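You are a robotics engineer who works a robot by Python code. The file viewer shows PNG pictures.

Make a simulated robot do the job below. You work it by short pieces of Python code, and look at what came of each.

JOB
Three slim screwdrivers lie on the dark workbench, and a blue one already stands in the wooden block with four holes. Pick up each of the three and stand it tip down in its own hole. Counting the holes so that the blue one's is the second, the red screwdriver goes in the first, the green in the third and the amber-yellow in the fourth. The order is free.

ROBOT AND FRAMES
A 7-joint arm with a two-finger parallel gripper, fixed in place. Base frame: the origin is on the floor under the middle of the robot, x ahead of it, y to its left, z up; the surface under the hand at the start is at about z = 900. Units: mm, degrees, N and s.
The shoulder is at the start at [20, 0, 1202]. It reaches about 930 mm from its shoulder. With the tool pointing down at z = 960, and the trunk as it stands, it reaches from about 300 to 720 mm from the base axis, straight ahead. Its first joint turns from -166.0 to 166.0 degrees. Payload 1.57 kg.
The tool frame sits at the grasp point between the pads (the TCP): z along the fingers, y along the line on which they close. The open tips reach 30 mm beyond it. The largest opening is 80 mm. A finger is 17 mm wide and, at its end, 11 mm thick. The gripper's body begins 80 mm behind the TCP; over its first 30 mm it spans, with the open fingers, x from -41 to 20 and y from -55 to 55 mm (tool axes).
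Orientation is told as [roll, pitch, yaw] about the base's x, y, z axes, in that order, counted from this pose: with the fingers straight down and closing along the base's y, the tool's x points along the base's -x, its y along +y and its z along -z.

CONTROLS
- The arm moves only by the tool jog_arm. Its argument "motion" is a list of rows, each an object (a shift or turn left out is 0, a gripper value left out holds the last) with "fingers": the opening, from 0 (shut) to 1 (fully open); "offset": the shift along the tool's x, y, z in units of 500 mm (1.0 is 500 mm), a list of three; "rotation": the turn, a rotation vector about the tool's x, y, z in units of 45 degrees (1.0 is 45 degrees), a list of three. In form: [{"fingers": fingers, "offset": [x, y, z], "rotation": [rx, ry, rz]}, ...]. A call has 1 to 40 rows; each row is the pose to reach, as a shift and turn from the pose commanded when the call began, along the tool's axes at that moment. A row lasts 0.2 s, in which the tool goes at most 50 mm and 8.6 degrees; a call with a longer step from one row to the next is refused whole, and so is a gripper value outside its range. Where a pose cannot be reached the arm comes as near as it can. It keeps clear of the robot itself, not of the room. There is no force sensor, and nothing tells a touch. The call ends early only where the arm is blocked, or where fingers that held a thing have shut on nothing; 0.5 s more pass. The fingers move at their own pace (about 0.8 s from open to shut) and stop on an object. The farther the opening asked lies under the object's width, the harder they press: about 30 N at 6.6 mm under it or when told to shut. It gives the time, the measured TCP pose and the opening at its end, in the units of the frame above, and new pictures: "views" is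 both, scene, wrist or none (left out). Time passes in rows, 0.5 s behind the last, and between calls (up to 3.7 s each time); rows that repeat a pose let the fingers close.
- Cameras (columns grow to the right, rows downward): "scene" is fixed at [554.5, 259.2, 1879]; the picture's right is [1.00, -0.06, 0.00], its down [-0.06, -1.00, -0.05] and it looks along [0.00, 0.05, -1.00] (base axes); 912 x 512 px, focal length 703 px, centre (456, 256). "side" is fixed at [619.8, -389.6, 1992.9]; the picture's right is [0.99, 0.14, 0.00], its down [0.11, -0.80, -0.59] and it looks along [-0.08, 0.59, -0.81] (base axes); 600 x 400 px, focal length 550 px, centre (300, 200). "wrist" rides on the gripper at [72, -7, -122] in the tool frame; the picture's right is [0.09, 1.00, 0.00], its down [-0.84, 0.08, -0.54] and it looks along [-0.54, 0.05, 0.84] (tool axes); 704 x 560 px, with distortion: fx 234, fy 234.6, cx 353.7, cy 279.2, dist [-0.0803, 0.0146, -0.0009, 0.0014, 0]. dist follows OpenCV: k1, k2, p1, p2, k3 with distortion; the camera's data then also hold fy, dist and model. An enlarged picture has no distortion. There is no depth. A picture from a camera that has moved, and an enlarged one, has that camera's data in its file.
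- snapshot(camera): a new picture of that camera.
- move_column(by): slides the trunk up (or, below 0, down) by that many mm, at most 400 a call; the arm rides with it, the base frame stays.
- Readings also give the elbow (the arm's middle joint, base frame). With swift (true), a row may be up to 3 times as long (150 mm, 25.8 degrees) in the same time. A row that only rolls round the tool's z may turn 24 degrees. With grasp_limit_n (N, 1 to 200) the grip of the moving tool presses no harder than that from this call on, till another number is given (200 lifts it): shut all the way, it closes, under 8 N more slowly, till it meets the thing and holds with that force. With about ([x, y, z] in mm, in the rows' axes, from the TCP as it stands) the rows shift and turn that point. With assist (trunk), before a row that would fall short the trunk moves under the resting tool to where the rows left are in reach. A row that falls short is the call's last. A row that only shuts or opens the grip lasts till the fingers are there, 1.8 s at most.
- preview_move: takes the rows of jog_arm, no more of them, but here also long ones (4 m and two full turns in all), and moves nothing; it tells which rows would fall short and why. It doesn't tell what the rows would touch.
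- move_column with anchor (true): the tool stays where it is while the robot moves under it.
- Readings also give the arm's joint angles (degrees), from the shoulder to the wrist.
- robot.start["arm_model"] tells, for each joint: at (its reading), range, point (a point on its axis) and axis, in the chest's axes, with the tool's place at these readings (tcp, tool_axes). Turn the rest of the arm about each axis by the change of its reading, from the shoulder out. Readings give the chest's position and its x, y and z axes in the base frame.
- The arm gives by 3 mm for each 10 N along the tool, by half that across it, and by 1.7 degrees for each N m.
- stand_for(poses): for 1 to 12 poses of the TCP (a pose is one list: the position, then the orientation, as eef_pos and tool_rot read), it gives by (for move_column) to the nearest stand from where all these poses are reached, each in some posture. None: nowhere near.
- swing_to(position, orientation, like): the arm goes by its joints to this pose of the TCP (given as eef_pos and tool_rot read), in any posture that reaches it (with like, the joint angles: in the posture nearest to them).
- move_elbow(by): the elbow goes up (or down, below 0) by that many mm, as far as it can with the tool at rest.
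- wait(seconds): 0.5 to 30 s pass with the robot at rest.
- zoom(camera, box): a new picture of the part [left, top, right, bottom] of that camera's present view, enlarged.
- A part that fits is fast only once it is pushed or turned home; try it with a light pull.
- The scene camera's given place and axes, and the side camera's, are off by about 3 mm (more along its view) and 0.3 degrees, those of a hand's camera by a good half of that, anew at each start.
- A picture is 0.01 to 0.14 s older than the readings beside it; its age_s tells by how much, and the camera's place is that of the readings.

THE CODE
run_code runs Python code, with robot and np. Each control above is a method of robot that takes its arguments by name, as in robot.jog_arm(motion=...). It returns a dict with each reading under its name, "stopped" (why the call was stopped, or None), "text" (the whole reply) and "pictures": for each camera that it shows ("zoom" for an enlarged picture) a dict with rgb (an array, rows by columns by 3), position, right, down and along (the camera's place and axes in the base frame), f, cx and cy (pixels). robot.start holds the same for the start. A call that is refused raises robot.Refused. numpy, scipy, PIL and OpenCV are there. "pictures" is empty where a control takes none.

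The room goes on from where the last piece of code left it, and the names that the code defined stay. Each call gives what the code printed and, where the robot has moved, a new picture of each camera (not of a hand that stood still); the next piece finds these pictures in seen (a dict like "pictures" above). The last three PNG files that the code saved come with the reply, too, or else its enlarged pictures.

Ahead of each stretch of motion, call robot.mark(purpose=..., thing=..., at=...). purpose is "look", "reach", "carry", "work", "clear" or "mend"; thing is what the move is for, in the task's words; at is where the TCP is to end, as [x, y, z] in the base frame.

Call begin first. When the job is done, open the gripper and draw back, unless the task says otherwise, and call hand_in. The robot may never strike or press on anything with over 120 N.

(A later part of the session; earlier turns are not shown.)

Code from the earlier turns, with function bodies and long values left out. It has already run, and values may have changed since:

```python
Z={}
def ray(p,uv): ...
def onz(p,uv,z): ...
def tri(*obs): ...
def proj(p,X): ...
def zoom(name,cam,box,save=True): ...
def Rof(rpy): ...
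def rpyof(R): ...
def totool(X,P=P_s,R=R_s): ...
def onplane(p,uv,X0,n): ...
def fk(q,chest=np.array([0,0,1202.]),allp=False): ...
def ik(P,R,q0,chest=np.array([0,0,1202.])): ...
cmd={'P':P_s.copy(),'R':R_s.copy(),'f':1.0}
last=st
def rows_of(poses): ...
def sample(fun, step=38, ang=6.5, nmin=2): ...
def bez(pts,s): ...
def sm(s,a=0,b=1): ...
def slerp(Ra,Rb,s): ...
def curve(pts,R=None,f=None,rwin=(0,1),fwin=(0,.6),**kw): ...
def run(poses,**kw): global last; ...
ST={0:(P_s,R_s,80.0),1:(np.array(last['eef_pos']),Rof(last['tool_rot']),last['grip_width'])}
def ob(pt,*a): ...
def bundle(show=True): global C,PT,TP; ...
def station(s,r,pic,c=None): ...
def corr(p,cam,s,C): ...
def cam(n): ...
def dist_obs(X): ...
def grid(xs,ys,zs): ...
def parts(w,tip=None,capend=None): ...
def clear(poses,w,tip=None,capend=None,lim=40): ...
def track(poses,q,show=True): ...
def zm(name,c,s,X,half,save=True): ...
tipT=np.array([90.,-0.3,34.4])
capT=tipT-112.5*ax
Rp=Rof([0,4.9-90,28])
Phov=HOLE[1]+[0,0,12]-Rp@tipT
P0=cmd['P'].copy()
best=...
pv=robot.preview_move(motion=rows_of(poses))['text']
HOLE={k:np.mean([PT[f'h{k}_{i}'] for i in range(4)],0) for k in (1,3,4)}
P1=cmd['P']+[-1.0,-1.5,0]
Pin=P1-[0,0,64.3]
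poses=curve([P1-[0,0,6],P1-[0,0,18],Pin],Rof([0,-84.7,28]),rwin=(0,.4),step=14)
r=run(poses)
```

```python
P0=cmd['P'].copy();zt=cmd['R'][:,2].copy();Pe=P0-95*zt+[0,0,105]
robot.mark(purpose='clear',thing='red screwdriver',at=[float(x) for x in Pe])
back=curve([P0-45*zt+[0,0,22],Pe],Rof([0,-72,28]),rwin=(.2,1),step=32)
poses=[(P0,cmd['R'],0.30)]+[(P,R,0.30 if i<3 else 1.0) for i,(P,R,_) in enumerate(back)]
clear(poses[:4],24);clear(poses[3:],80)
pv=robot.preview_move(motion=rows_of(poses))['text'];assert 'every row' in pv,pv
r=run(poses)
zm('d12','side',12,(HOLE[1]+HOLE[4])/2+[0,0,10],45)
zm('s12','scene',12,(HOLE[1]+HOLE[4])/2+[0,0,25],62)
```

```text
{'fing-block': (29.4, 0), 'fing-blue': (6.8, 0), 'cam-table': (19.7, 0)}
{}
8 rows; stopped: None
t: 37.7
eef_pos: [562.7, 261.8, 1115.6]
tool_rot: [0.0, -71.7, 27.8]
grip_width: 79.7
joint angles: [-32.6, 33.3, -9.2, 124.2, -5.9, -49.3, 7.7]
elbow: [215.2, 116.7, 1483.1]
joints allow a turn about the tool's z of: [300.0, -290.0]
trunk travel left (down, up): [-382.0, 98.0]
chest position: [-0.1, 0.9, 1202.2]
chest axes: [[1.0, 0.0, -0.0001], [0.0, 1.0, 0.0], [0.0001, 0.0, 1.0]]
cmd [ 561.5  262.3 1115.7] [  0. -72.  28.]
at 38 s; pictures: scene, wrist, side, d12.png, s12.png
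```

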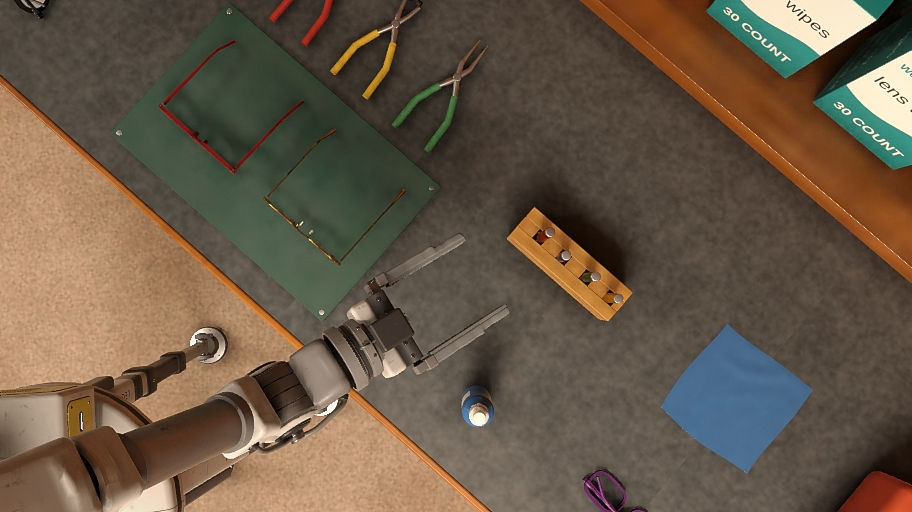

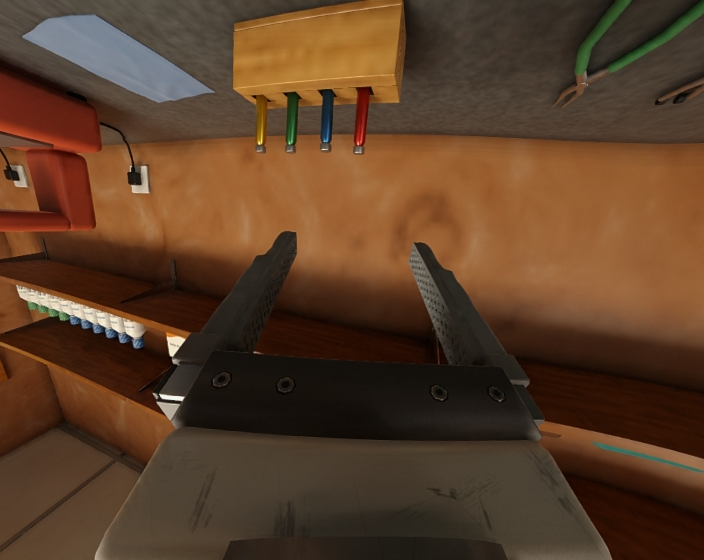

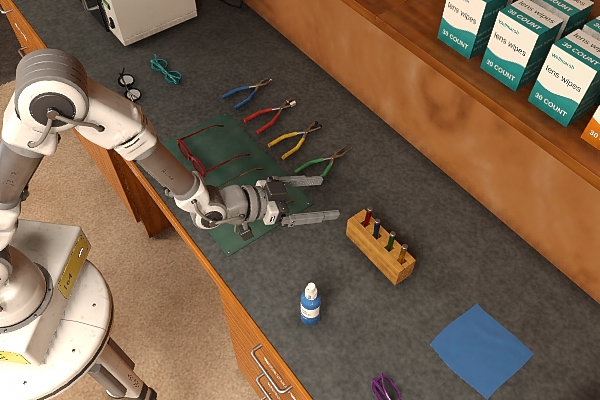

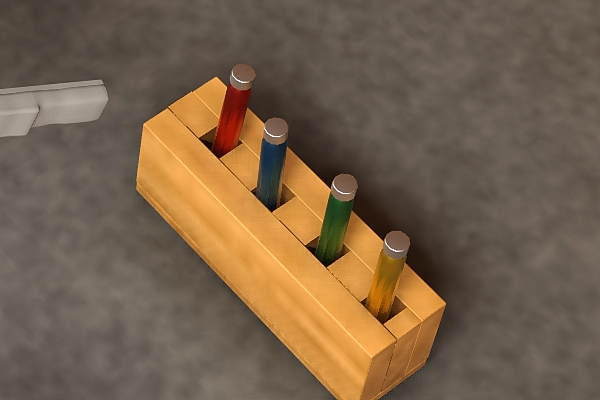

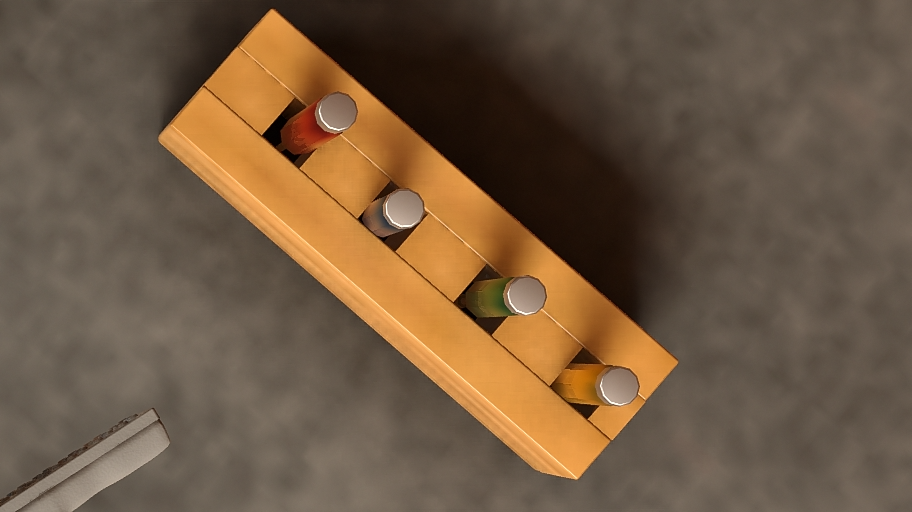

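```python
for n,a,b in [('red',(243,73),(338,111)),('blue',(276,127),(405,208)),('green',(345,183),(527,295)),('yellow',(397,240),(620,386))]:
    print(n,*tri((cam('d12'),a),(cam('s12'),b)))
print('block corners predicted',proj(cam('s12'),PT['cornA']),proj(cam('s12'),PT['cornC']))
```

```text
red [ 674.8  322.  1019.4] [0.2 0.2]
blue [ 692.4  292.  1019.6] [0.1 0.1]
green [ 726.5  264.  1020.2] [0. 0.]
yellow [ 751.7  235.5 1020.4] [0.1 0.1]
block corners predicted [272.1   8.4] [678.8 360.8]
at 38 s; pictures: none, as the robot has not moved
```

Request:
hand_in()

```text
Handed in.
```

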